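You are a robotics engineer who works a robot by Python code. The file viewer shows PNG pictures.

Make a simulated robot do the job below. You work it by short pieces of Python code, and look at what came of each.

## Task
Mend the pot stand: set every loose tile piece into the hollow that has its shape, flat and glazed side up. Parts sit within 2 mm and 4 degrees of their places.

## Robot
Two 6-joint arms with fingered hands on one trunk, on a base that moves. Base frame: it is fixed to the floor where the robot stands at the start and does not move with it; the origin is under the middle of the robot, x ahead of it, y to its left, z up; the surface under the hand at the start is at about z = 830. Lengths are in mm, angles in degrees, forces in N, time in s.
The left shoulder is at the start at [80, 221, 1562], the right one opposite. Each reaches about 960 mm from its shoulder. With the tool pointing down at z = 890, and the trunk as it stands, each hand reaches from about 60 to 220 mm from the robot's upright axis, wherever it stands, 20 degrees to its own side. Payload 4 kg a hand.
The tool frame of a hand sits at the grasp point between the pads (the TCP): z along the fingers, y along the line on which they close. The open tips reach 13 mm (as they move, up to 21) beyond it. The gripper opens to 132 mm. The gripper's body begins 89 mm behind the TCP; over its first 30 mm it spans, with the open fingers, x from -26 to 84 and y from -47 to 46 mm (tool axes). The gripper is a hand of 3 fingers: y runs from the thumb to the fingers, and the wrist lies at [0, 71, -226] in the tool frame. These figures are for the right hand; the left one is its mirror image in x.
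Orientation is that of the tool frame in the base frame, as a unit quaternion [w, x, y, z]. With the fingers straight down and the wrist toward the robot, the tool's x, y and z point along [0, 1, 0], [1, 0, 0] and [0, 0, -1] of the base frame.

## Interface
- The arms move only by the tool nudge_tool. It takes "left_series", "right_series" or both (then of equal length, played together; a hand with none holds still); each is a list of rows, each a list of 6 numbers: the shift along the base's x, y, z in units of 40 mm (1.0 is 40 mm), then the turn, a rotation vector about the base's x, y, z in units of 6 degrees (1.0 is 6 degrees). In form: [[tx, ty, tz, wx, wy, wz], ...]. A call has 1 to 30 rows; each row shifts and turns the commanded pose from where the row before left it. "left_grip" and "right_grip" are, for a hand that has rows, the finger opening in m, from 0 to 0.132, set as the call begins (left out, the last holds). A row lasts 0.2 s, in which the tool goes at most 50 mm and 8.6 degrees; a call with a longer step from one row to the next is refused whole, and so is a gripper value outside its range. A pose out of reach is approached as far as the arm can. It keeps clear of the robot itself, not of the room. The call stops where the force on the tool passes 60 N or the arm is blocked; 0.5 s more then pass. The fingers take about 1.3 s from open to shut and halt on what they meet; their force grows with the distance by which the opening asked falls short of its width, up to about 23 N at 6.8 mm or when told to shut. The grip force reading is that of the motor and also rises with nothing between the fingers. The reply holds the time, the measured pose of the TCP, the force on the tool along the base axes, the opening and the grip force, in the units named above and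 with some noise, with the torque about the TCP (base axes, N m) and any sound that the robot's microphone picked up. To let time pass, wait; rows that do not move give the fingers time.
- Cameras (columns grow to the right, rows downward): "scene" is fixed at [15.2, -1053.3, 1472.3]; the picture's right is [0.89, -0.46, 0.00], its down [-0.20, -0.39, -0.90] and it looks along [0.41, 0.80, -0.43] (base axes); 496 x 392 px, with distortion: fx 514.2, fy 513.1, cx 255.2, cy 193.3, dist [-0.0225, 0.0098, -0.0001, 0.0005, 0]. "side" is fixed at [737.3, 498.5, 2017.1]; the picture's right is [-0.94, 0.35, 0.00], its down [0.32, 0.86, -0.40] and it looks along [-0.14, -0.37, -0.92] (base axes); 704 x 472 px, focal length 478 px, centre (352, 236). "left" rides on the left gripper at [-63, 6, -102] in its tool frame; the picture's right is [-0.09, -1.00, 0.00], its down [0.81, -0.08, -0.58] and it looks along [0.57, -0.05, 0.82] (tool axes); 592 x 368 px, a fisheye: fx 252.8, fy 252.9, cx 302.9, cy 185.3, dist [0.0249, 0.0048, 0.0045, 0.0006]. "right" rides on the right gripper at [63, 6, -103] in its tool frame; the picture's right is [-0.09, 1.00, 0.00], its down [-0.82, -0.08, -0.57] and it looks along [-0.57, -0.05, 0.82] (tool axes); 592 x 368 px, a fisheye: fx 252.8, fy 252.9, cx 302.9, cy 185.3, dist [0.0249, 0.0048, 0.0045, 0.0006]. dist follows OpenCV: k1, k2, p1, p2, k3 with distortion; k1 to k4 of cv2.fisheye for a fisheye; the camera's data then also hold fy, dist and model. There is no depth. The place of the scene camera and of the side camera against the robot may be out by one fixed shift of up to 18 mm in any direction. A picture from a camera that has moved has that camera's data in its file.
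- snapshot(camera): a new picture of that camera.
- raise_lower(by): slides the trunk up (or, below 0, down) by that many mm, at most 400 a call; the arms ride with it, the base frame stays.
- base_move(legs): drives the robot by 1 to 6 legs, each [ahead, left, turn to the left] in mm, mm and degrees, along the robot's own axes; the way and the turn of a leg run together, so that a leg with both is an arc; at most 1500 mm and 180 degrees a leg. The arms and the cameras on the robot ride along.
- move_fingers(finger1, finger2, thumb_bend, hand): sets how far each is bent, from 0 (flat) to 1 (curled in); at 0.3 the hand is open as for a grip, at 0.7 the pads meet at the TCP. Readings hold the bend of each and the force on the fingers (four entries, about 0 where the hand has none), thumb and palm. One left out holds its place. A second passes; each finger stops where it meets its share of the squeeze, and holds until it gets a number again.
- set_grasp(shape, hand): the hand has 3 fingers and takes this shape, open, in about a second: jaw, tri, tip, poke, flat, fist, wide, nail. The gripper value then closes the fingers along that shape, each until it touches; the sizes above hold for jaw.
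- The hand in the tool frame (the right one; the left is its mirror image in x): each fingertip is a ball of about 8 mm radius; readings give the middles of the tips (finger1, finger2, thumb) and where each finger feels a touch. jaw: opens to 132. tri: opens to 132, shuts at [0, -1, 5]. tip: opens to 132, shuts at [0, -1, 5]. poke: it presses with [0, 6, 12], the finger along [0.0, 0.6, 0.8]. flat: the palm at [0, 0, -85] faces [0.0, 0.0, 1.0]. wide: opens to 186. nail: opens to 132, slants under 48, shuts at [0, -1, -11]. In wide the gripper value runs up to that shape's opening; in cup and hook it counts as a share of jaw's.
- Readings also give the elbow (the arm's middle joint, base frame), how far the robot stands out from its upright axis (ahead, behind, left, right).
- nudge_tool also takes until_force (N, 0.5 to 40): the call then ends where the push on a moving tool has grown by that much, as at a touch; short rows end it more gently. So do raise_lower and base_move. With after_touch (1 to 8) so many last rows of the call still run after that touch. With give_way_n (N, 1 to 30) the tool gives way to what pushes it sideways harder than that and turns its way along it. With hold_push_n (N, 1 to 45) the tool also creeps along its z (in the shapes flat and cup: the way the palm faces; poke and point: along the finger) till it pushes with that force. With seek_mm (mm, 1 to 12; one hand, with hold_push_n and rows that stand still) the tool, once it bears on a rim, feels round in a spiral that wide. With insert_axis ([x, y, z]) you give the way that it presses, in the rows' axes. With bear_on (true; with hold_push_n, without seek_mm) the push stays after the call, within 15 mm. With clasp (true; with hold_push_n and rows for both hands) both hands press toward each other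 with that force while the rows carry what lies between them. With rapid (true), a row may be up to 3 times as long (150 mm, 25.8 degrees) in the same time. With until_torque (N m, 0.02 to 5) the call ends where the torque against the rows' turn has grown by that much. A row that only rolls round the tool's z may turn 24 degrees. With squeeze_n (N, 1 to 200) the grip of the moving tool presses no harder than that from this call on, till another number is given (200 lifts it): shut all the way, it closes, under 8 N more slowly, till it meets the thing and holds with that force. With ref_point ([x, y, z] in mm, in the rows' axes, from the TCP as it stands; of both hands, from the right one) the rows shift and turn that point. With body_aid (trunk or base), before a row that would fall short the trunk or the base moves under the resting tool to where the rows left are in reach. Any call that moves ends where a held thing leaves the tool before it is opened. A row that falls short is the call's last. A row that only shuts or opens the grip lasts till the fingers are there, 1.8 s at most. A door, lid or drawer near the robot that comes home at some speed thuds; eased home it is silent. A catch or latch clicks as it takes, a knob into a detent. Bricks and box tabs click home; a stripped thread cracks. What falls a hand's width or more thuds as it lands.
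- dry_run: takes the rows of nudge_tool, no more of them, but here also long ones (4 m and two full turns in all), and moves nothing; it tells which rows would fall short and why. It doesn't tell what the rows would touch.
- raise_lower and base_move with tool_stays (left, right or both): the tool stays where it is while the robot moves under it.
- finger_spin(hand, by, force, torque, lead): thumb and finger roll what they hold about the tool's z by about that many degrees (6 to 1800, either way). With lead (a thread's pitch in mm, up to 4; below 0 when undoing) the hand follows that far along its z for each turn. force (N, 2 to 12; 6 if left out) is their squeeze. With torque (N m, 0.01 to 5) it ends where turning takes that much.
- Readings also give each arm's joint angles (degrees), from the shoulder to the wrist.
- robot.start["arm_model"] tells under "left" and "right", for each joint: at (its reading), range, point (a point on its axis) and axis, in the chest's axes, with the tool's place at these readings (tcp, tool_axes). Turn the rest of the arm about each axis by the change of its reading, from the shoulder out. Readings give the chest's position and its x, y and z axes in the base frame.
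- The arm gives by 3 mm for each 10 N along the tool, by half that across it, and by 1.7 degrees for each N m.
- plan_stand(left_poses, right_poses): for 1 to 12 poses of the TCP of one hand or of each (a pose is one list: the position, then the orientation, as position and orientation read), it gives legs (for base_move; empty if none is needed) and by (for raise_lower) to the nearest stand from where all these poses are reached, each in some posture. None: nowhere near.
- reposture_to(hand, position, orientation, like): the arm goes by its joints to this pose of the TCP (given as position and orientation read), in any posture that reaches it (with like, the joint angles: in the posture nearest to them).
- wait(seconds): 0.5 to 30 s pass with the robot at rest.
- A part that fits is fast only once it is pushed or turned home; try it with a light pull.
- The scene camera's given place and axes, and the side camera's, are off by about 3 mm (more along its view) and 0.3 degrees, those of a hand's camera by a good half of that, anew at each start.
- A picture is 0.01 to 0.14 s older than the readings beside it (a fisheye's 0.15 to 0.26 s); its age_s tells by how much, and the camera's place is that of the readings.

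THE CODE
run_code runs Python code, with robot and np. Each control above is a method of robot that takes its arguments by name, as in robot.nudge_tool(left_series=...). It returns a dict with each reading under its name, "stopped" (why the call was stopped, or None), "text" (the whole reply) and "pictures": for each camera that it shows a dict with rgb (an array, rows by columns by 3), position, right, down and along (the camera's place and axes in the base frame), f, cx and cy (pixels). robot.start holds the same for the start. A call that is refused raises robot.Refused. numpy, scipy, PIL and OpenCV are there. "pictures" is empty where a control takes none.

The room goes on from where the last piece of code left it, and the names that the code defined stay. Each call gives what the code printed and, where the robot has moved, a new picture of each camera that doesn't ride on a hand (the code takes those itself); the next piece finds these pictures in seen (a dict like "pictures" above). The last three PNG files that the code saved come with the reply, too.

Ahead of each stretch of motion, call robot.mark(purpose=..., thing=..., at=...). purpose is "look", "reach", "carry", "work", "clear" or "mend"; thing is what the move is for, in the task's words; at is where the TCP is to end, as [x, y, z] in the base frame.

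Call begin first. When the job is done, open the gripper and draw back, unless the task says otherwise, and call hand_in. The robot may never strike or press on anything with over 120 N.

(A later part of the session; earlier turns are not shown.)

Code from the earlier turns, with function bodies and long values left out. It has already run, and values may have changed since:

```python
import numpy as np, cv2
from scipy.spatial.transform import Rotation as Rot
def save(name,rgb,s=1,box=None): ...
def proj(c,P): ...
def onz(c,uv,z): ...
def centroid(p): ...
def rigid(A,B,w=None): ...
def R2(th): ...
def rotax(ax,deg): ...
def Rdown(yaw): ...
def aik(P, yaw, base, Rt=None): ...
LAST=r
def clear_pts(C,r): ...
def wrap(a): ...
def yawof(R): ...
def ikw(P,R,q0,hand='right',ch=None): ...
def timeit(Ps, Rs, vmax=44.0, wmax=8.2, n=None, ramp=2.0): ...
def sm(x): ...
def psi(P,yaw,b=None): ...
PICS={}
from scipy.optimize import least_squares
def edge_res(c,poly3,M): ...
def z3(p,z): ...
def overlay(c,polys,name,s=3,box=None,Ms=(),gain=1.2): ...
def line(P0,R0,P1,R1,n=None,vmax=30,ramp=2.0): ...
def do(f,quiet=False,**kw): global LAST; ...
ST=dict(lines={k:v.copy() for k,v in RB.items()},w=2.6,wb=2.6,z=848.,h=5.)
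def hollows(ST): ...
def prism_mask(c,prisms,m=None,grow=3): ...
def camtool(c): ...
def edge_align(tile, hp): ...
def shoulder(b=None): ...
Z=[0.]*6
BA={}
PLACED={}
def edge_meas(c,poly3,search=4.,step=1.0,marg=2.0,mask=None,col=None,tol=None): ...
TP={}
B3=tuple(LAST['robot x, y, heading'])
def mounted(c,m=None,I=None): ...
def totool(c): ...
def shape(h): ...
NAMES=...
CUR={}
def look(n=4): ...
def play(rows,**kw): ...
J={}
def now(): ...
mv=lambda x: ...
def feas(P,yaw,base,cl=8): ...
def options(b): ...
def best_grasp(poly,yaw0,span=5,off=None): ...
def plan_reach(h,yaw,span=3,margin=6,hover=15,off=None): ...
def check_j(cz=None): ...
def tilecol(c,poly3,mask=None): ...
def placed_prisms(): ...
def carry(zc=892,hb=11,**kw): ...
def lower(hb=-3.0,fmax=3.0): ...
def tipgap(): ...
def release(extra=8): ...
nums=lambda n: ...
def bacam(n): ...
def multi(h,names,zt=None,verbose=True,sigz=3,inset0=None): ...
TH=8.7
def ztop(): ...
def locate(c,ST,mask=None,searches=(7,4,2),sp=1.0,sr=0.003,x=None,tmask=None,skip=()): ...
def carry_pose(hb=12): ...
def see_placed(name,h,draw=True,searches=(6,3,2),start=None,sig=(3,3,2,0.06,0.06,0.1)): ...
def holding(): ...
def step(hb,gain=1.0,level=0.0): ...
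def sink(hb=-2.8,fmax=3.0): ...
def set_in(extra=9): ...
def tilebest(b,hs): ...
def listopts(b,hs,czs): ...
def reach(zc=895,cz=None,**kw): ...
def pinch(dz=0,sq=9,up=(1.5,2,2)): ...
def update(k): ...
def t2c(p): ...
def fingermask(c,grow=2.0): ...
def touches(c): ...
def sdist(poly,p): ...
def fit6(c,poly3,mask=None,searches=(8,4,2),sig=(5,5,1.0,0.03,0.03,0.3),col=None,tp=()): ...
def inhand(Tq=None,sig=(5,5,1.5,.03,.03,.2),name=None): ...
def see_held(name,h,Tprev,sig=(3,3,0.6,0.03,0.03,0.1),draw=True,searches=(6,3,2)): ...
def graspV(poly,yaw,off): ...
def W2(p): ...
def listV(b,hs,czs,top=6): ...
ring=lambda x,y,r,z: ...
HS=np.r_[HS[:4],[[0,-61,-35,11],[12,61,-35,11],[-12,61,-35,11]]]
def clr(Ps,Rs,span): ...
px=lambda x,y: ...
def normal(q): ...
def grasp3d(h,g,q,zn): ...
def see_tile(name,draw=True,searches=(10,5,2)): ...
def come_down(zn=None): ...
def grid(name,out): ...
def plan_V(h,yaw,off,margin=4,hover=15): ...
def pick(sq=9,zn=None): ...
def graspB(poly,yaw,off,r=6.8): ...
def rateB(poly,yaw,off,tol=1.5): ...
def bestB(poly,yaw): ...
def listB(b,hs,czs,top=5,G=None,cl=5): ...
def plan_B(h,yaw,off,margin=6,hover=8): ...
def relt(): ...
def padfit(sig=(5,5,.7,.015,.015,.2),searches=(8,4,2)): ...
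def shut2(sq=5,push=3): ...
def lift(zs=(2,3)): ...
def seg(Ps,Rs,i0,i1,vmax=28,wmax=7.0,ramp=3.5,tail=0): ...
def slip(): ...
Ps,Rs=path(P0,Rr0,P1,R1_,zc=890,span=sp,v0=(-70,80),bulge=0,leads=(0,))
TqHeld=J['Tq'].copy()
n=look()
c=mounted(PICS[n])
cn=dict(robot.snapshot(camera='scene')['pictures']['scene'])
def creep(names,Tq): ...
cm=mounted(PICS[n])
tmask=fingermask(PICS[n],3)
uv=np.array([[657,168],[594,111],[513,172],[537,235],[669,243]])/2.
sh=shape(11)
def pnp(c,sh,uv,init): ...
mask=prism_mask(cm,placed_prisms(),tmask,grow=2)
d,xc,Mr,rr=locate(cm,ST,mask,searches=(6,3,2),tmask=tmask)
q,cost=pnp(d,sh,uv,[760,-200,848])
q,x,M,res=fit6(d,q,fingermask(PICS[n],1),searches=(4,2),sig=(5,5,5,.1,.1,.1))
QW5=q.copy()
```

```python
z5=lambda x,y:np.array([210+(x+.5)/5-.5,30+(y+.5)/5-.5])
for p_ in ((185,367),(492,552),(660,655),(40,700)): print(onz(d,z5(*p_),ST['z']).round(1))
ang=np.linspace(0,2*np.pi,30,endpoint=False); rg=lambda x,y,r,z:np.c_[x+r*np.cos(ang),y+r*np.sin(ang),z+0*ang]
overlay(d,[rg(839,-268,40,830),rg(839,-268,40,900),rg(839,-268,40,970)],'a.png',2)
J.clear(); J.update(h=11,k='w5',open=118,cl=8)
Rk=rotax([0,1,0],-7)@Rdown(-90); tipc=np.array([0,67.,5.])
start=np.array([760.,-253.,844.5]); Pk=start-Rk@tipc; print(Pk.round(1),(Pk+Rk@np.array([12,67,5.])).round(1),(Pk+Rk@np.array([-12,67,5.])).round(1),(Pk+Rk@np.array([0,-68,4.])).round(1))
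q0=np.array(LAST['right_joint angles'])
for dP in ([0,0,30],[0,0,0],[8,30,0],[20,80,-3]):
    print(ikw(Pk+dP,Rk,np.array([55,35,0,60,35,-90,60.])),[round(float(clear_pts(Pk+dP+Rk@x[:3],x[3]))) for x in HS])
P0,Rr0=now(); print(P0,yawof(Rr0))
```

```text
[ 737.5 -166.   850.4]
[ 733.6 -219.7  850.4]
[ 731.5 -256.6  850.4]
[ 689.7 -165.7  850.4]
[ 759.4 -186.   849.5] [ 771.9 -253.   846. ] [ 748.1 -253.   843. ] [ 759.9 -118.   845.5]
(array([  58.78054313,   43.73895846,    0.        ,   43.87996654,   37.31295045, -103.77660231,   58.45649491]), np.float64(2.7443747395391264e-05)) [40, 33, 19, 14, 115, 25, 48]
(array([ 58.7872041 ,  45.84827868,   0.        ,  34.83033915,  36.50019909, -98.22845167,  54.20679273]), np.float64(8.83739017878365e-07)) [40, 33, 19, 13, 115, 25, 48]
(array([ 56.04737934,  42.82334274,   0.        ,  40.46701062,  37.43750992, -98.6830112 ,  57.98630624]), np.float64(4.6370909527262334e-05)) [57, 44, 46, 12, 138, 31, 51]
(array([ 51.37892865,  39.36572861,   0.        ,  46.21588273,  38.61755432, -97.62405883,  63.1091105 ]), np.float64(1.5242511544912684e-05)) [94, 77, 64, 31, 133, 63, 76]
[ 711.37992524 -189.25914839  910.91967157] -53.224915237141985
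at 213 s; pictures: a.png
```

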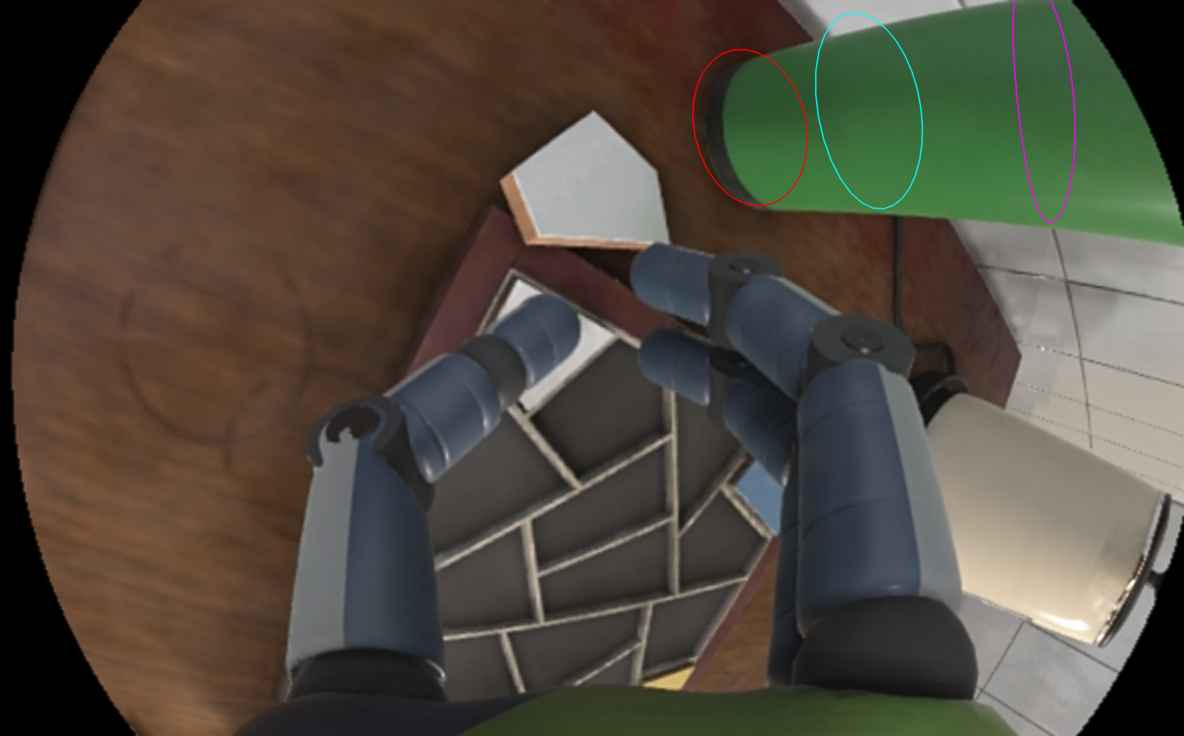

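```python
Rk=rotax([0,1,0],-8)@Rdown(-90); start=np.array([760.,-254.,845.]); Pk=start-Rk@tipc
from scipy.spatial.transform import Slerp
s_=np.linspace(0,1,31); u_=sm(s_/0.72); sl=Slerp([0,1],Rot.from_matrix([Rr0,Rk]))
Ps=np.c_[P0[0]+(Pk[0]-P0[0])*u_,P0[1]+(Pk[1]-P0[1])*u_,P0[2]+(Pk[2]-P0[2])*sm((s_-0.3)/0.7)]; Rs=list(sl(u_).as_matrix())
qq=q0.copy()
for i in range(0,31,3):
    qq,e=ikw(Ps[i],Rs[i],qq); print(i,Ps[i].round(),qq.round(),[round(float(clear_pts(Ps[i]+Rs[i]@x[:3],x[3]))) for x in HS],(Ps[i]+Rs[i]@np.array([0,-68,4.])).round(),(Ps[i]+Rs[i]@np.array([-12,67,5.])).round())
rows=np.r_[timeit(Ps,Rs,vmax=16,wmax=7,ramp=2),[Z,Z]]; print(len(rows)); print(robot.dry_run(right_series=rows.tolist())['text'][:200])
```

```text
0 [ 711. -189.  911.] [  58.   21.    0.   88.   17. -112.   22.] [126, 140, 129, 132, 171, 72, 83] [ 682. -141.  874.] [ 736. -247.  937.]
3 [ 714. -189.  911.] [  58.   22.    0.   86.   18. -113.   25.] [122, 134, 124, 126, 168, 68, 80] [ 685. -139.  875.] [ 737. -248.  935.]
6 [ 720. -189.  911.] [  58.   25.    0.   82.   21. -114.   31.] [111, 120, 108, 111, 161, 60, 74] [ 695. -134.  880.] [ 740. -251.  931.]
9 [ 729. -188.  911.] [  58.   28.    0.   76.   25. -114.   39.] [95, 100, 87, 90, 151, 50, 67] [ 708. -129.  886.] [ 743. -254.  924.]
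12 [ 739. -188.  908.] [  58.   33.    0.   69.   30. -113.   47.] [77, 78, 63, 66, 140, 40, 60] [ 725. -124.  890.] [ 745. -256.  914.]
15 [ 749. -188.  899.] [  58.   37.    0.   60.   34. -110.   54.] [60, 57, 42, 44, 128, 33, 54] [ 741. -121.  888.] [ 747. -256.  899.]
18 [ 756. -187.  887.] [  59.   41.    0.   51.   36. -106.   57.] [47, 42, 26, 26, 119, 28, 50] [ 753. -119.  881.] [ 748. -255.  882.]
21 [ 759. -187.  874.] [  59.   43.    0.   44.   38. -103.   57.] [41, 35, 19, 17, 115, 25, 49] [ 760. -119.  870.] [ 748. -254.  867.]
24 [ 759. -187.  862.] [  59.   44.    0.   41.   37. -101.   56.] [41, 35, 18, 17, 115, 25, 48] [ 760. -119.  858.] [ 748. -254.  855.]
27 [ 759. -187.  853.] [ 59.  45.   0.  38.  37. -99.  54.] [41, 35, 18, 17, 115, 25, 48] [ 760. -119.  849.] [ 748. -254.  847.]
30 [ 759. -187.  850.] [ 59.  45.   0.  37.  37. -98.  54.] [41, 35, 18, 17, 115, 25, 48] [ 760. -119.  846.] [ 748. -254.  843.]
13
every row is in reach
right fingertips at the last pose, as now bent (base frame): [[775.0, -198.0, 845.0], [751.0, -199.0, 843.0], [763.0, -176.0, 845.0]]
at 213 s; pictures: scene, side
```

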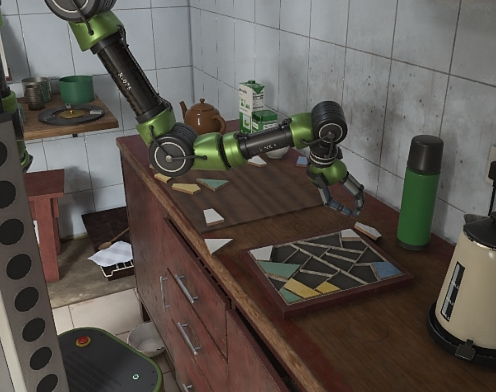

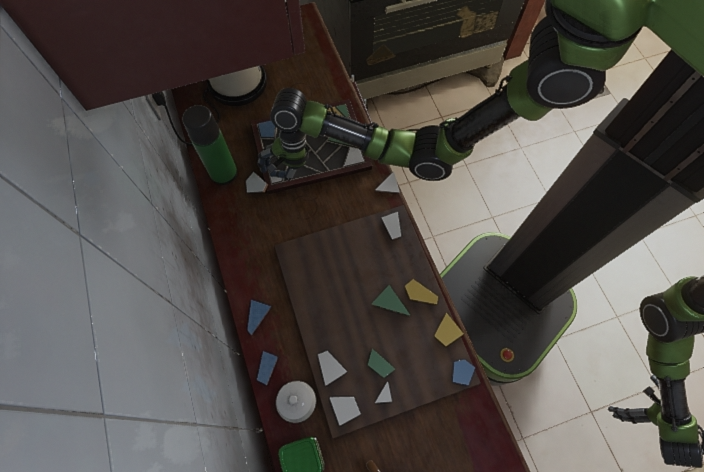

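```python
robot.mark(purpose='mend',thing=NAMES['w5'],at=Pk.round().tolist())
play(rows,right_grip=0.118)
n=look(); cm=mounted(PICS[n]); fm=fingermask(PICS[n],1)
def locate_here(n):
    cm=mounted(PICS[n]); tmask=fingermask(PICS[n],3); mask=prism_mask(cm,placed_prisms(),tmask,grow=2)
    d,xc,Mr,rr=locate(cm,ST,mask,searches=(6,3,2),tmask=tmask); print('cam',xc[:3].round(1),len(Mr),'mad %.2f'%(1.48*np.median(abs(rr))))
    if len(Mr)>150: BA[n]=dict(mask=mask,x=xc,sp=0.9,sr=0.002,w=0.8); return d
    return cm
d=locate_here(n)
q,x,M,res=fit6(d,QW5,fm,searches=(8,4,2),sig=(5,5,3,.03,.03,.1)); print(q.round(1),1.48*np.median(abs(res)))
Pt,Rt=camtool(d); print('tips',(np.array(LAST['right_fingertips'])@Rt.T+Pt).round(1))
overlay(d,[(q,(0,255,255))],'a.png',2)
```

```text
t 215.4 stop None p [761.4, -187.6, 849.2] q [0.001, 0.998, -0.002, 0.07] F [0.1, -0.2, 0.3] w 117.4 gf 0.0
  tips [[12.1, 67.0, 4.4], [-11.8, 66.9, 4.7], [0.2, -68.4, 4.4]] ff [0.0, 0.0, 0.0, 0.0, 0.0, 0.0] touch None chest 1399.9
cam [-3.   1.  -1.9] 226 mad 0.20
[[ 783.4 -222.4  836.3]
 [ 790.4 -186.5  836.5]
 [ 748.9 -164.1  855.2]
 [ 732.6 -180.2  860.5]
 [ 756.1 -236.3  846.2]] 0.1488729338412229
tips [[ 770.7 -254.1  846.6]
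 [ 747.1 -254.1  843.2]
 [ 758.4 -118.8  844.5]]
at 215 s; pictures: scene, side, a.png
```

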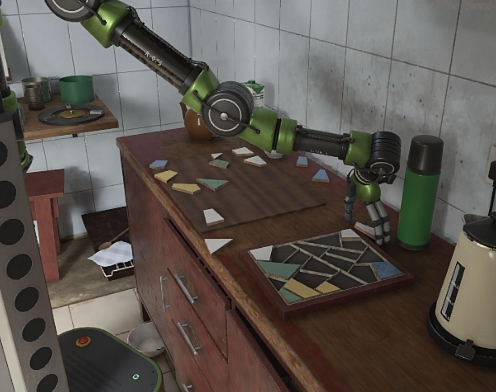

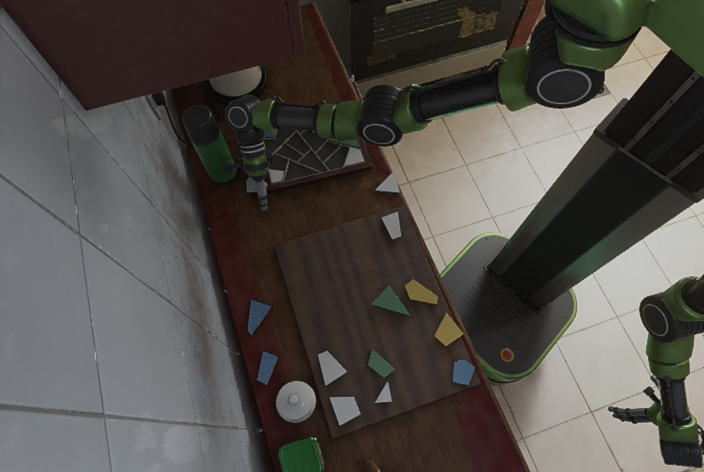

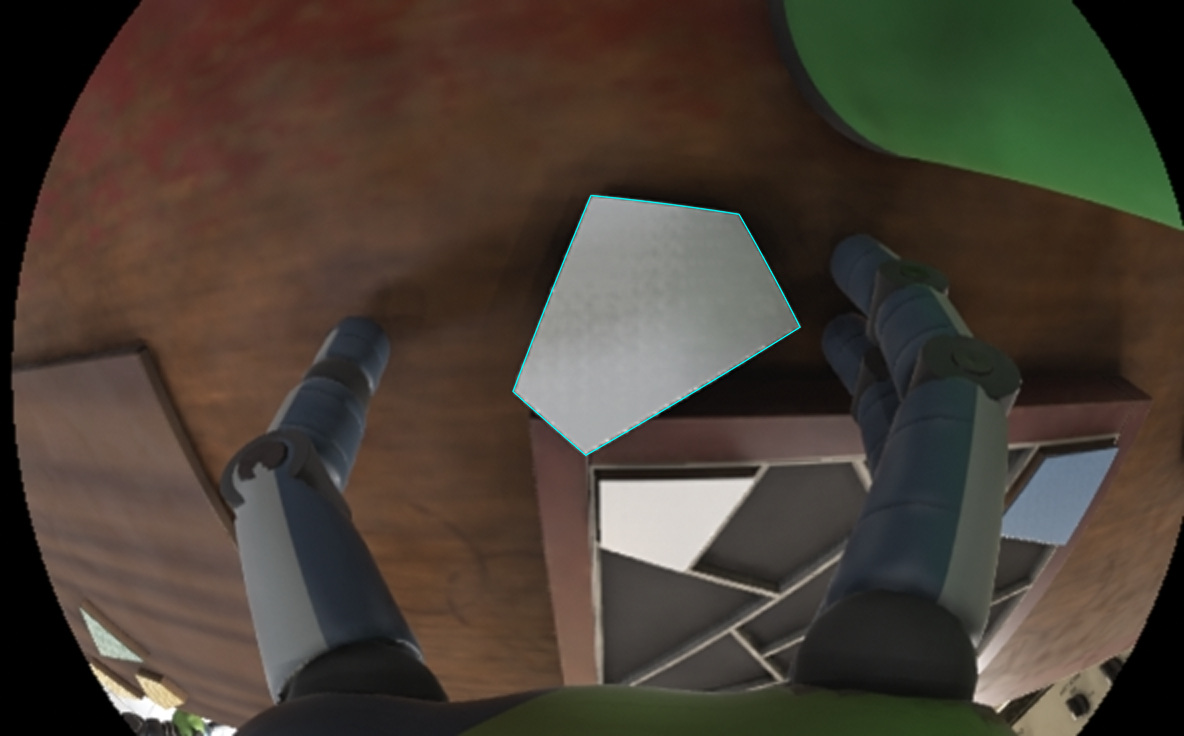

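```python
rows=[[0,5/40,-0.5/40,0,0,0]]*3+[[2.0/40,4.5/40,-0.3/40,0,0,0]]*6+[Z,Z]
r=do(robot.nudge_tool,right_series=rows,until_force=6)
n=look(); d=locate_here(n); save('a.png',np.clip(PICS[n]['rgb']*1.3,0,255),2)
Pt,Rt=camtool(d); print('tips',(np.array(LAST['right_fingertips'])@Rt.T+Pt).round(1))
```

```text
t 218.0 stop None p [774.0, -144.9, 846.8] q [0.001, 0.998, -0.002, 0.069] F [0.8, 0.1, 0.7] w 117.5 gf 0.0
  tips [[12.1, 67.0, 4.4], [-11.8, 66.9, 4.7], [0.2, -68.4, 4.4]] ff [0.1, 0.2, 0.0, 0.0, 0.1, 0.0] touch None chest 1399.9
cam [-2.8  0.4  0.1] 203 mad 0.28
tips [[ 782.9 -212.3  844.2]
 [ 759.2 -212.3  840.6]
 [ 770.6  -76.9  842.2]]
at 218 s; pictures: scene, side, a.png
```

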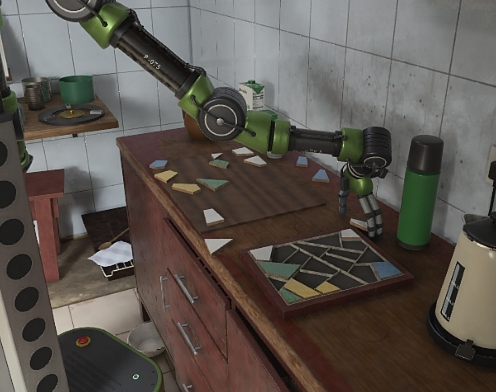

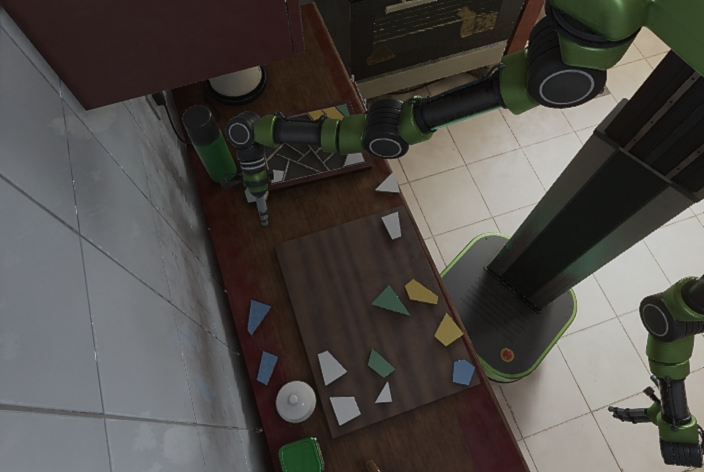

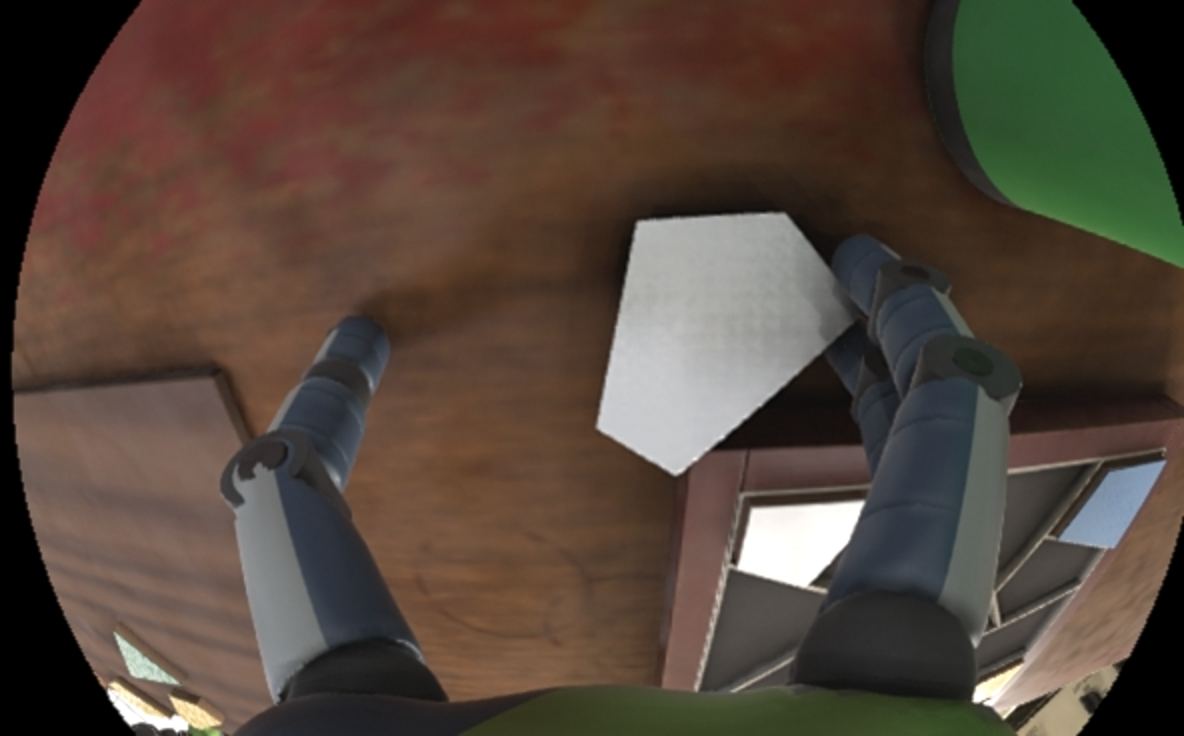

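```python
uv=np.array([[786,211],[636,220],[596,428],[678,476],[856,321]])/2.
q,cost=pnp(d,sh,uv,[770,-170,848]); q,x,M,res=fit6(d,q,fingermask(PICS[n],1),searches=(4,2),sig=(5,5,5,.1,.1,.1))
print(q.round(1),np.degrees(normal(q)[:2]).round(1),1.48*np.median(abs(res))); print('bottom',(q-TH*normal(q)).round(1)); print('DEL',-np.degrees(rigid(sh,q[:,:2])[0]))
```

```text
[[ 796.2 -191.6  837.2]
 [ 796.1 -155.   837.8]
 [ 750.5 -141.3  855.2]
 [ 737.4 -160.3  859.9]
 [ 771.9 -210.7  846. ]] [20.2 -0.8] 0.12173447529683362
bottom [[ 793.2 -191.5  829. ]
 [ 793.1 -154.9  829.6]
 [ 747.4 -141.2  847.1]
 [ 734.3 -160.2  851.7]
 [ 768.9 -210.6  837.9]]
DEL 122.27894470988792
at 218 s; pictures: none, as the robot has not moved
```

```python
print([(j['range']) for j in robot.start['arm_model']['right']['joints']] if 'joints' in robot.start['arm_model']['right'] else robot.start['arm_model']['right'])
S_=shoulder(); print(S_)
ys=np.arange(0,181,1.)
for cz in (1300,1350,1400,1450,1500,1550,1585):
    out=[]
    for r_ in (400,450,500,550,600,650,700):
        p_=np.r_[S_[:2]+r_*np.array([np.cos(-0.3),np.sin(-0.3)]),852]
        q_,ok,E_,W_=aik(p_,np.degrees(-0.3)-ys,(*B3,cz)); f=ok&(q_[:,3]>15)&(q_[:,5]>-112)&(np.abs(q_[:,6])<168)
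        out.append('%d:%s'%(r_,'%d..%d'%(ys[f].min(),ys[f].max()) if f.any() else '-'))
    print(cz,'  '.join(out))
```

```text
{'at': [2.59, 46.88, 0.0, 29.01, -1.83, -115.77, -2.79], 'range': [[-107.0, 107.0], [-66.0, 124.0], [0.0, 0.0], [2.0, 147.0], [-164.0, 164.0], [-115.0, 115.0], [-172.0, 172.0]], 'point': [[75.2, -222.9, 103.7], [75.5, -222.8, 0.1], [157.7, -226.4, -76.6], [375.5, -236.0, -227.7], [472.5, -240.3, -290.9], [698.0, -250.4, -346.9], [653.2, -250.3, -400.7]], 'axis': [[0.0029, 0.0013, -1.0], [-0.0451, -0.999, -0.0014], [0.0, 0.0, 0.0], [-0.0451, -0.999, -0.0014], [0.9696, -0.0434, -0.2409], [-0.0374, -0.9989, 0.0296], [-0.6394, 0.0011, -0.7689]], 'slides': [False, False, False, False, False, False, False], 'tcp': [628.3, -250.1, -572.8], 'tool_axes': [[0.0, 1.0, 0.0015], [1.0, 0.0, 0.0044], [0.0044, 0.0015, -1.0]]}
[206.39737532  83.97867571]
1300 400:103..168  450:99..168  500:94..168  550:87..168  600:76..168  650:63..169  700:105..170
1350 400:93..169  450:89..169  500:84..169  550:76..169  600:59..169  650:80..170  700:121..171
1400 400:83..170  450:79..170  500:72..170  550:61..170  600:54..170  650:98..171  700:144..172
1450 400:71..171  450:66..171  500:57..171  550:21..171  600:80..172  650:121..172  700:-
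1500 400:57..172  450:47..172  500:0..172  550:65..172  600:107..173  650:161..174  700:-
1550 400:28..173  450:0..173  500:55..173  550:99..173  600:145..175  650:-  700:-
1585 400:0..174  450:32..174  500:85..174  550:127..175  600:-  650:-  700:-
at 218 s; pictures: none, as the robot has not moved
```

```python
P0,Rr0=now(); P1=P0+[7,16,0]; P1[2]=846.8
# keep the fingertips' line while the hand rights itself by half
R1_=rotax([0,1,0],-4)@Rdown(-90)
print([round(float(clear_pts(P1+R1_@x[:3],x[3]))) for x in HS])
rows=np.r_[line(P0,Rr0,P1,R1_,n=5,ramp=1.0),[Z,Z]]
r=do(robot.nudge_tool,right_series=rows.tolist(),until_force=6)
n=look(); d=locate_here(n); save('a.png',np.clip(PICS[n]['rgb']*1.3,0,255),2)
Pt,Rt=camtool(d); print('tips',(np.array(LAST['right_fingertips'])@Rt.T+Pt).round(1))
```

```text
[71, 53, 60, 8, 133, 43, 58]
t 219.6 stop None p [781.2, -128.7, 846.5] q [0.0, 0.999, -0.006, 0.04] F [-0.6, 0.3, -0.1] w 117.5 gf 0.0
  tips [[12.1, 67.0, 4.4], [-11.8, 66.9, 4.7], [0.2, -68.4, 4.4]] ff [0.0, 0.0, 0.0, 0.0, 0.1, 0.1] touch None chest 1399.9
cam [-1.4 -0.  -0.3] 51 mad 0.15
tips [[ 791.5 -196.5  844. ]
 [ 767.7 -196.2  841.9]
 [ 780.6  -61.   843.2]]
at 220 s; pictures: scene, side, a.png
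```

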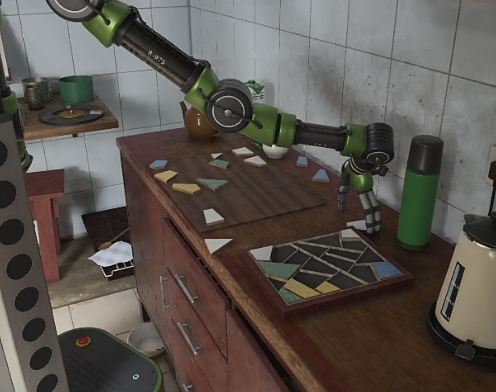

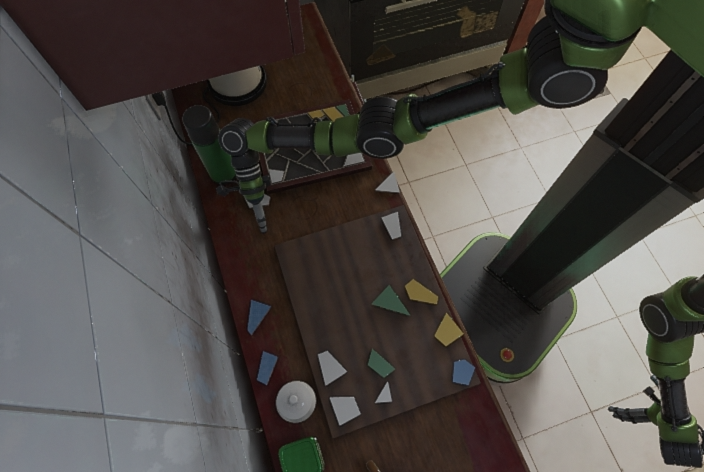

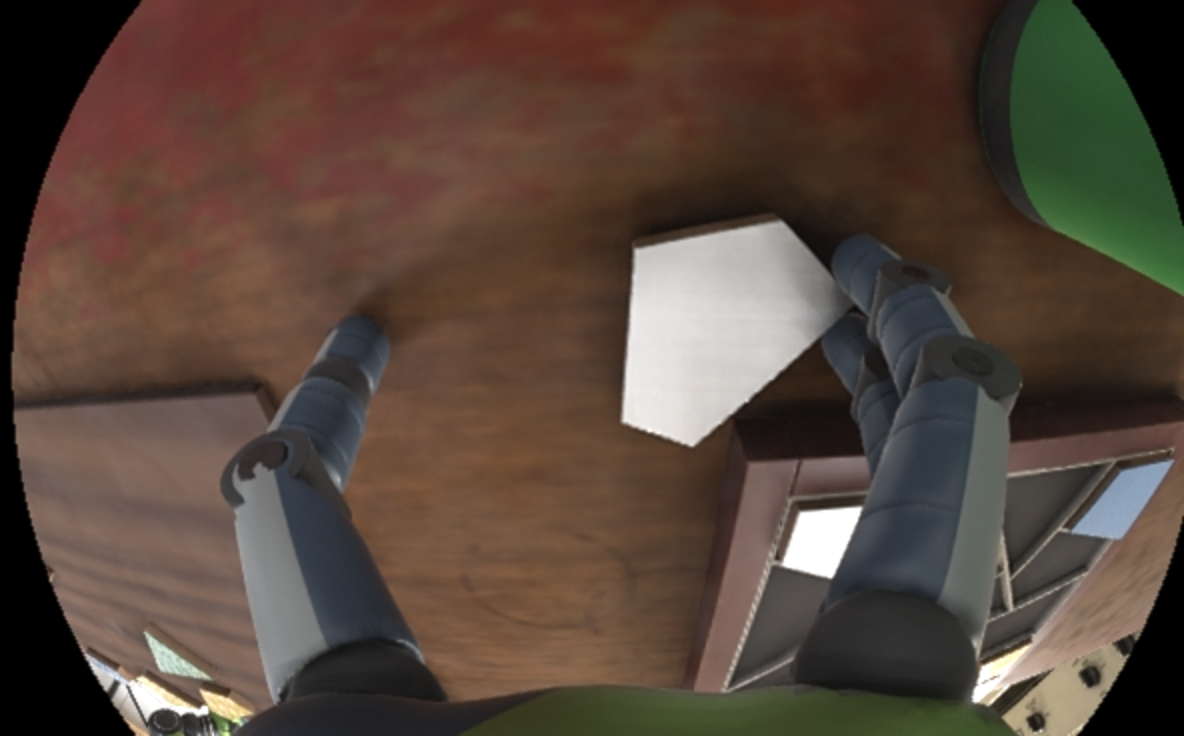

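```python
uv=np.array([[780,219],[632,248],[621,421],[694,447],[853,310]])/2.
pts=np.array([onz(d,u,838.0)[:2] for u in uv]); th,tr,e=rigid(sh,pts); TP['w5']=sh@R2(th).T+tr; print(e)
q,mad=see_tile(n,searches=(6,3,2)); update('w5'); print(q.round(1))
for y in (15,18,21,24,27,30):
    for o in (1,3,5,7):
        g=graspB(sh,y,o); print(y,o,'w %.0f'%g['w'],np.round(g['angs']),np.round(g['nang']),g['edges'],'com %.1f ds %.1f'%(g['com'],g['ds']))
```

```text
0.9743351541714808
tile w5 d [0.9 0.1 0.1] rot [0.  0.1 0.3] [31 45 18 45 13] mad 0.12
w5 [ 773.5 -158.8] 114.2
[[ 803.3 -174.4  838.8]
 [ 798.5 -138.1  838.8]
 [ 748.2 -130.6  838.9]
 [ 736.9 -151.2  838.9]
 [ 780.  -196.5  838.8]]
15 1 w 60 [ 2. 39.  1.] [ 4. 37.  1.] [-1, 3, 1] com 3.1 ds 16.1
15 3 w 60 [21. 38.  0.] [21. 37.  1.] [-1, 3, 1] com 1.0 ds 14.1
15 5 w 59 [42. 37.  1.] [41. 37.  1.] [-1, 3, 1] com -1.1 ds 11.4
15 7 w 56 [54. 36.  2.] [53. 37.  1.] [4, 3, 1] com -3.2 ds 7.4
18 1 w 61 [19. 41.  4.] [21. 40.  2.] [-1, 3, 1] com 3.0 ds 15.7
18 3 w 59 [40. 40.  2.] [40. 40.  2.] [-1, 3, 1] com 0.9 ds 12.8
18 5 w 57 [50. 40.  2.] [50. 40.  2.] [4, 3, 1] com -1.2 ds 8.9
18 7 w 55 [50. 40.  2.] [50. 40.  2.] [4, 3, 1] com -3.3 ds 4.9
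21 1 w 60 [39. 44.  6.] [40. 43.  5.] [-1, 3, 1] com 3.0 ds 14.3
21 3 w 58 [46. 44.  6.] [47. 43.  5.] [4, 3, 1] com 0.9 ds 10.4
21 5 w 55 [46. 44.  6.] [47. 43.  5.] [4, 3, 1] com -1.2 ds 6.4
21 7 w 53 [46. 44.  6.] [47. 43.  5.] [4, 3, 1] com -3.3 ds 2.4
24 1 w 59 [43. 47.  9.] [44. 46.  8.] [4, 3, 1] com 3.0 ds 12.0
24 3 w 56 [43. 47.  9.] [44. 46.  8.] [4, 3, 1] com 0.9 ds 8.0
24 5 w 54 [43. 47.  9.] [44. 46.  8.] [4, 3, 1] com -1.2 ds 4.0
24 7 w 52 [43. 47.  9.] [44. 46.  8.] [4, 3, 1] com -3.3 ds -0.0
27 1 w 58 [39. 51. 13.] [41. 49. 11.] [4, 3, 1] com 3.0 ds 9.6
27 3 w 55 [39. 51. 13.] [41. 49. 11.] [4, 3, 1] com 0.9 ds 5.6
27 5 w 53 [39. 51. 13.] [41. 49. 11.] [4, 3, 1] com -1.2 ds 1.5
27 7 w 54 [39. 51. 13.] [41. 49. 11.] [4, 3, 1] com -3.4 ds -2.5
30 1 w 57 [35. 54. 17.] [38. 52. 14.] [4, 3, 1] com 3.0 ds 7.2
30 3 w 55 [35. 54. 17.] [38. 52. 14.] [4, 3, 1] com 0.9 ds 3.1
30 5 w 54 [35. 54. 17.] [38. 52. 14.] [4, 3, 1] com -1.2 ds -1.0
30 7 w 56 [35. 54. 17.] [38. 52. 14.] [4, 3, 1] com -3.3 ds -5.2
at 220 s; pictures: a.png
```

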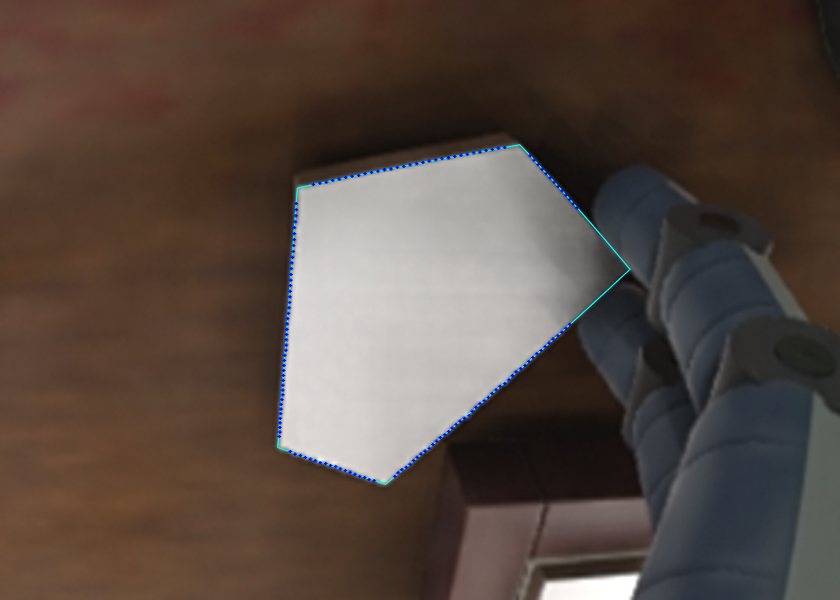

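```python
P0,Rr0=now(); P1=np.array([778.,-113.,845.6]); R1_=rotax([0,1,0],0)@Rdown(-91)
for s_ in (0,.3,.6,1):
    Rm=Slerp([0,1],Rot.from_matrix([Rr0,R1_]))(s_).as_matrix(); print([round(float(clear_pts(P0+(P1-P0)*s_+Rm@x[:3],x[3]))) for x in HS])
print(ikw(P1,R1_,np.array(LAST['right_joint angles'])))
rows=np.r_[line(P0,Rr0,P1,R1_,n=5,ramp=1.0),[Z,Z]]
r=do(robot.nudge_tool,right_series=rows.tolist(),until_force=5,right_grip=0.072)
n=look(); save('a.png',np.clip(PICS[n]['rgb']*1.3,0,255),2)
```

```text
[70, 52, 58, 7, 130, 42, 57]
[74, 55, 57, 8, 129, 46, 60]
[78, 58, 55, 8, 129, 50, 64]
[83, 62, 52, 10, 128, 55, 69]
(array([ 50.95389093,  47.97260369,   0.        ,  30.58565487,  36.04389881, -95.96259055,  64.14867683]), np.float64(1.1238426280386446e-06))
t 221.2 stop None p [778.7, -112.1, 844.2] q [0.002, 1.0, -0.009, 0.001] F [-0.8, 1.3, 0.4] w 71.0 gf 0.1
  tips [[11.5, 44.6, 5.3], [-12.3, 43.6, 3.8], [0.5, -44.3, 3.8]] ff [0.7, 0.0, 0.0, 0.0, 0.1, 0.1] touch [[13.0, 44.2, 13.2], None, None] chest 1399.9
at 221 s; pictures: scene, side, a.png
```

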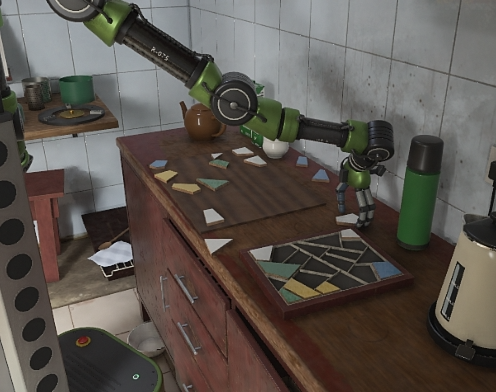

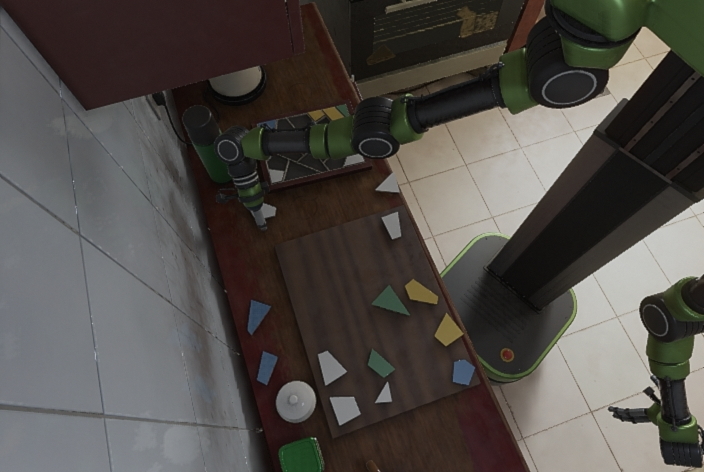

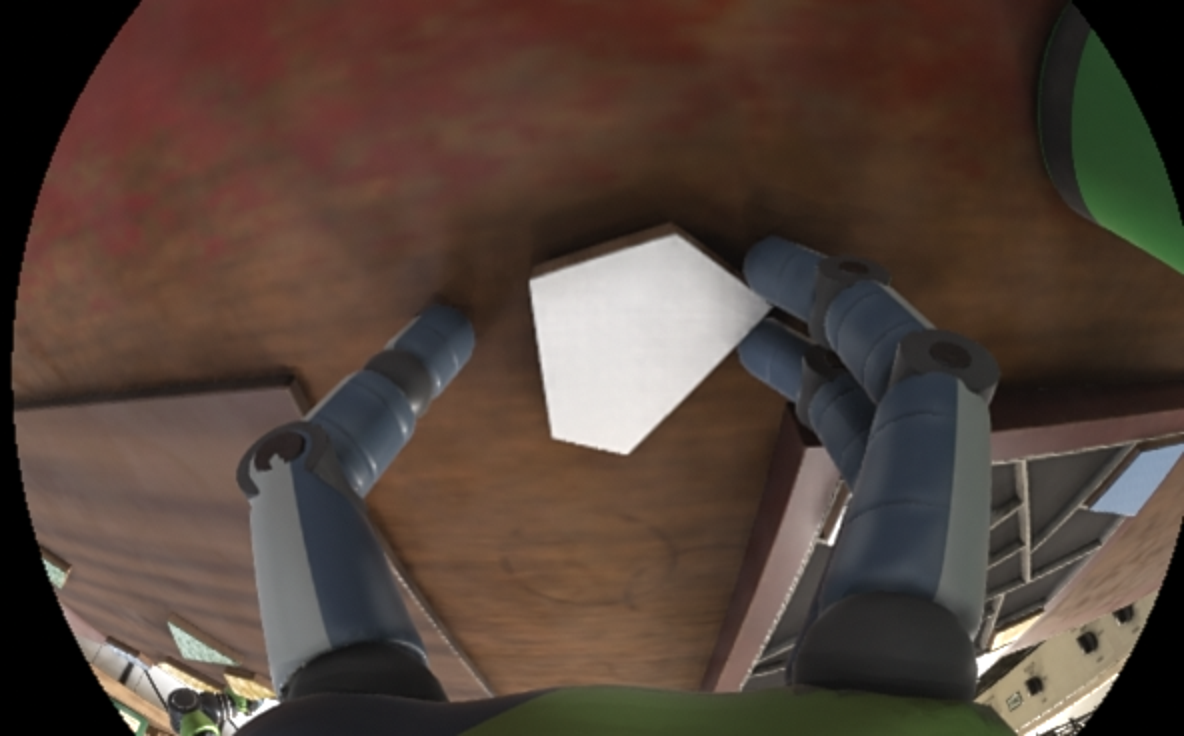

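```python
cm=mounted(PICS[n]); uv=np.array([[676,233],[530,281],[551,438],[627,454],[773,308]])/2.
pts=np.array([onz(cm,u,838.5)[:2] for u in uv]); th,tr,e=rigid(sh,pts); TP['w5']=sh@R2(th).T+tr
q,mad=see_tile(n,searches=(6,3,2),draw=False); update('w5'); print(J['Tq'].round(1))
r=do(robot.nudge_tool,right_series=[[0,0,0,-0.9/6,0,0]]+[Z]*5,right_grip=0.0,squeeze_n=5,hold_push_n=3); relt(); padfit(sig=(8,8,.7,.015,.015,.3),searches=(20,12,6,3,2))
x=lift((2,2.5))
```

```text
tile w5 d [-0.   0.2 -0.7] rot [-0.1  0.1  0.1] [31 45 18 48 20] mad 0.12
w5 [ 769.2 -118. ] 109.3
[[ 22.5  18.5   7. ]
 [ 14.  -17.2   7. ]
 [-36.8 -19.5   7. ]
 [-45.9   2.2   7.1]
 [  1.6  42.9   7.1]]
t 223.0 stop None p [778.5, -111.7, 844.2] q [0.007, 1.0, -0.009, 0.003] F [0.0, 0.5, 2.2] w 48.7 gf 5.1
  tips [[11.9, 31.8, 5.0], [-11.9, 32.0, 4.8], [0.2, -33.3, 3.7]] ff [2.1, 3.0, 0.1, 0.0, 6.1, 0.0] touch [[6.4, 28.5, 6.4], [-7.5, 26.5, 5.6], [-0.3, -27.7, 7.0]] chest 1400.5
   rel [[-5.5, -3.3, 1.4], [4.4, -5.5, 0.8], [-0.5, 5.6, 3.3]] ff [2.1 3.  6.1]
held d [-1.  -9.1  0.4] [ 0.1 -0.4 -1.8] z 7.45 [31 29 18 41 14] mad 0.11
t 224.1 stop None p [778.8, -112.9, 848.5] q [0.007, 1.0, -0.009, 0.002] F [1.0, -0.5, -0.9] w 48.7 gf 5.1
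  tips [[11.9, 31.8, 5.0], [-11.9, 32.0, 4.8], [0.2, -33.3, 3.7]] ff [1.9, 2.7, 0.0, 0.1, 4.6, 0.0] touch [[6.6, 28.8, 5.6], [-8.2, 27.1, 6.0], [0.0, -26.5, 5.0]] chest 1400.5
   rel [[-5.3, -3.0, 0.6], [3.7, -4.9, 1.2], [-0.2, 6.8, 1.3]] ff [1.9 2.7 4.6]
held d [-0.1  0.2  0.4] [0.3 0.9 0.1] z 7.87 [31 29 18 41 14] mad 0.09
at 224 s; pictures: scene, side, c.png
```

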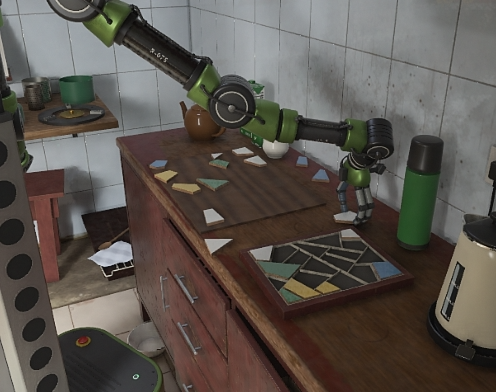

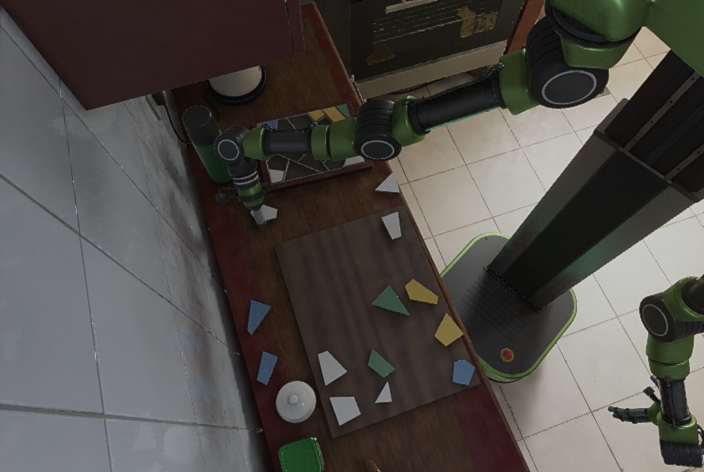

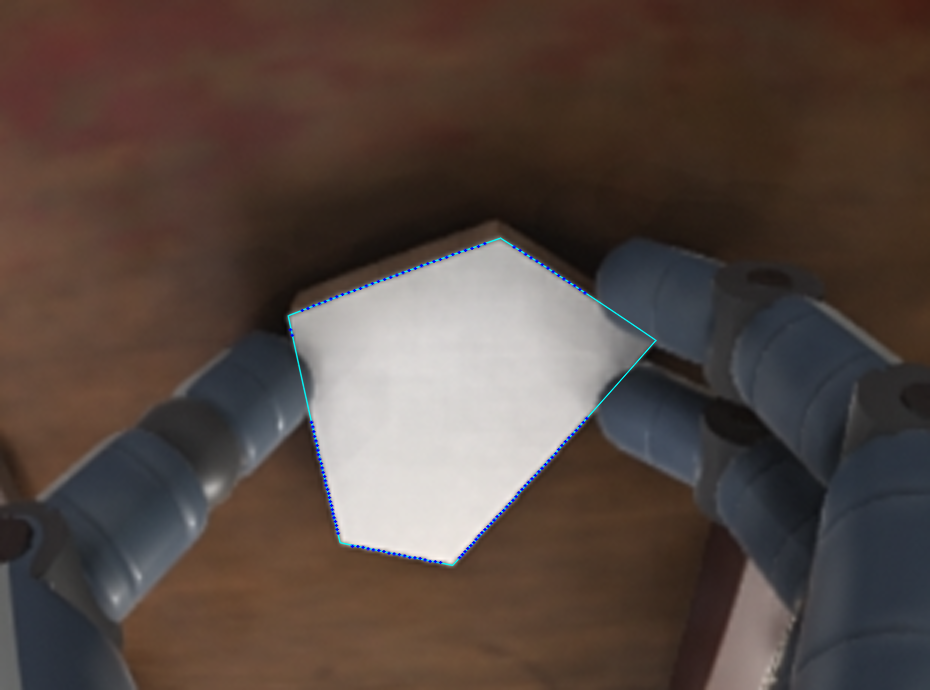

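```python
def mintilt(P,R,q,lim=-112,j4=16):
    az=np.radians(psi(P,0.)[1]); ax=np.array([np.sin(az),-np.cos(az),0])
    for tl in np.arange(0,46,1.):
        qq,e=ikw(P,rotax(ax,tl)@R,q)
        if e<2e-3 and qq[5]>=lim and qq[3]>j4: return tl,qq,ax
    return 99,q,ax
P0,Rr0=now(); qn=np.array(LAST['right_joint angles']); print(P0,yawof(Rr0))
Tw=J['Tq']@Rdown(16).T; th,tr,gp=edge_align(Tw[:,:2],hollows(ST)[11]); print('place yaw',16+np.degrees(th),tr)
J['g']=dict(yaw=16+np.degrees(th),w=55,mid=tr)
for xy in ((780,-110),(795,-100),(810,-95),(825,-90)):
    print(xy,[(y,mintilt(np.r_[xy,858.],Rdown(y),np.array([50,45,0,35,10,-105,20.]))[0]) for y in (-80,-60,-40,-20,0,20,40)])
for xy in ((760,-150),(730,-190),(715,-225),(690,-260),(665,-300),tuple(tr)):
    P_=np.r_[xy,876.]; tl,qq,ax=mintilt(P_,Rdown(17),np.array([60,45,0,35,-30,-105,-50.])); R_=rotax(ax,tl)@Rdown(17)
    print(np.round(xy),tl,qq.round(),[round(float(clear_pts(P_+R_@x[:3],x[3]))) for x in HS])
```

```text
[ 778.64320724 -112.72038486  848.28416539] -90.9555999184616
place yaw 16.63621469552372 [ 635.45866322 -333.2020704 ]
(780, -110) [(-80, np.float64(0.0)), (-60, np.float64(4.0)), (-40, np.float64(6.0)), (-20, np.float64(7.0)), (0, np.float64(6.0)), (20, np.float64(4.0)), (40, np.float64(0.0))]
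(795, -100) [(-80, np.float64(2.0)), (-60, np.float64(6.0)), (-40, np.float64(9.0)), (-20, np.float64(10.0)), (0, np.float64(9.0)), (20, np.float64(7.0)), (40, np.float64(3.0))]
(810, -95) [(-80, np.float64(5.0)), (-60, np.float64(9.0)), (-40, np.float64(11.0)), (-20, np.float64(12.0)), (0, np.float64(12.0)), (20, np.float64(10.0)), (40, np.float64(6.0))]
(825, -90) [(-80, np.float64(8.0)), (-60, np.float64(12.0)), (-40, np.float64(14.0)), (-20, np.float64(16.0)), (0, np.float64(15.0)), (20, np.float64(13.0)), (40, np.float64(10.0))]
[ 760 -150] 1.0 [  45.   54.    0.   23.  -24. -109.  -37.] [60, 57, 144, 39, 120, 93, 75]
[ 730 -190] 15.0 [  49.   34.    0.   62.  -28. -112.  -43.] [78, 80, 150, 65, 136, 79, 56]
[ 715 -225] 0.0 [  52.   50.    0.   32.  -28. -111.  -47.] [47, 30, 113, -8, 133, 49, 28]
[ 690 -260] 0.0 [  56.   48.    0.   36.  -30. -111.  -51.] [65, 44, 116, -7, 157, 50, 37]
[ 665 -300] 0.0 [  60.   48.    0.   36.  -32. -108.  -55.] [93, 70, 128, 13, 159, 68, 64]
[ 635. -333.] 0.0 [  64.   47.    0.   38.  -34. -107.  -59.] [101, 103, 155, 49, 144, 102, 102]
at 224 s; pictures: none, as the robot has not moved
```

```python
def turnpath(P0,R0,P1,y1,peak,zup,yc=None,half=80,N=40,R1=None):
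    y0=yawof(R0); s=np.linspace(0,1,N+1); t0=Rot.from_matrix(Rdown(y0).T@R0).as_rotvec(); Ps=[];Rs=[]
    for u in s:
        P=P0+(P1-P0)*u; y=y0+(y1-y0)*u; az=psi(P,0.)[1]; w=np.cos(np.clip(wrap(y-az)/half,-1,1)*np.pi/2)**2*sm(u/0.2)*sm((1-u)/0.2)
        ax=np.array([np.sin(np.radians(az)),-np.cos(np.radians(az)),0]); Ps.append(P+[0,0,zup*w**0.8]); Rs.append(rotax(ax,peak*w)@Rdown(y)@Rot.from_rotvec(t0).as_matrix())
    return np.array(Ps),Rs
def audit(Ps,Rs,step=4,Tq=None):
    q=np.array(LAST['right_joint angles'])
    for i in range(len(Ps)):
        q,e=ikw(Ps[i],Rs[i],q)
        if i%step==0 or i==len(Ps)-1: print(i,Ps[i].round(),round(yawof(Rs[i])),q.round(),'e %.3f'%e,'clear',round(min(float(clear_pts(Ps[i]+Rs[i]@x[:3],x[3])) for x in HS)),'' if Tq is None else 'low %.1f'%((Tq+[0,0,TH])@Rs[i].T+Ps[i])[:,2].min())
Ps,Rs=turnpath(P0,Rr0,np.array([776.,-114.,850.]),48,11,8,half=100); audit(Ps,Rs,Tq=J['Tq']-[0,0,1.8])
rows=np.r_[timeit(Ps,Rs,vmax=25,wmax=7,ramp=2.5),[Z,Z]]; print(len(rows))
robot.mark(purpose='carry',thing=NAMES['w5'],at=[635,-333,863])
play(rows); relt(); slip()
```

```text
0 [ 779. -113.  848.] -91 [ 51.  47.   0.  34.  36. -97.  65.] e 0.000 clear 12 low 833.1
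4 [ 778. -113.  851.] -77 [  50.   49.    0.   30.   31. -101.   52.] e 0.000 clear 11 low 833.7
8 [ 778. -113.  854.] -63 [  49.   46.    0.   37.   25. -107.   40.] e 0.000 clear 22 low 833.5
12 [ 778. -113.  855.] -49 [  48.   45.    0.   38.   18. -110.   28.] e 0.000 clear 30 low 833.9
16 [ 778. -113.  857.] -35 [  47.   45.    0.   40.   10. -112.   15.] e 0.000 clear 42 low 835.0
20 [ 777. -113.  857.] -21 [  45.   45.    0.   40.    1. -113.    2.] e 0.000 clear 55 low 836.7
24 [ 777. -113.  857.] -8 [  44.   45.    0.   40.   -7. -113.  -11.] e 0.000 clear 59 low 837.4
28 [ 777. -114.  857.] 6 [  42.   45.    0.   39.  -16. -111.  -24.] e 0.000 clear 54 low 837.3
32 [ 777. -114.  855.] 20 [  41.   45.    0.   38.  -23. -109.  -36.] e 0.000 clear 50 low 837.3
36 [ 776. -114.  852.] 34 [  40.   49.    0.   30.  -29. -103.  -48.] e 0.000 clear 40 low 836.5
40 [ 776. -114.  850.] 48 [ 39.  48.   0.  31. -34. -99. -61.] e 0.000 clear 41 low 834.8
25
t 229.1 stop None p [776.4, -113.1, 850.4] q [0.003, 0.359, 0.933, 0.007] F [-0.5, -0.5, -1.5] w 48.3 gf 5.4
  tips [[11.9, 31.8, 5.0], [-11.9, 32.0, 4.8], [0.2, -33.3, 3.7]] ff [2.1, 2.7, 0.0, 0.0, 4.3, 0.1] touch [[7.3, 28.8, 5.4], [-7.4, 27.7, 6.4], [-0.4, -25.7, 4.9]] chest 1400.5
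   rel [[-4.6, -3.0, 0.4], [4.5, -4.3, 1.6], [-0.6, 7.6, 1.2]] ff [2.1 2.7 4.3]
slip px 0.61 [0.23 0.03 0.1 ] [-0.2   0.22  0.  ]
at 229 s; pictures: scene, side
```

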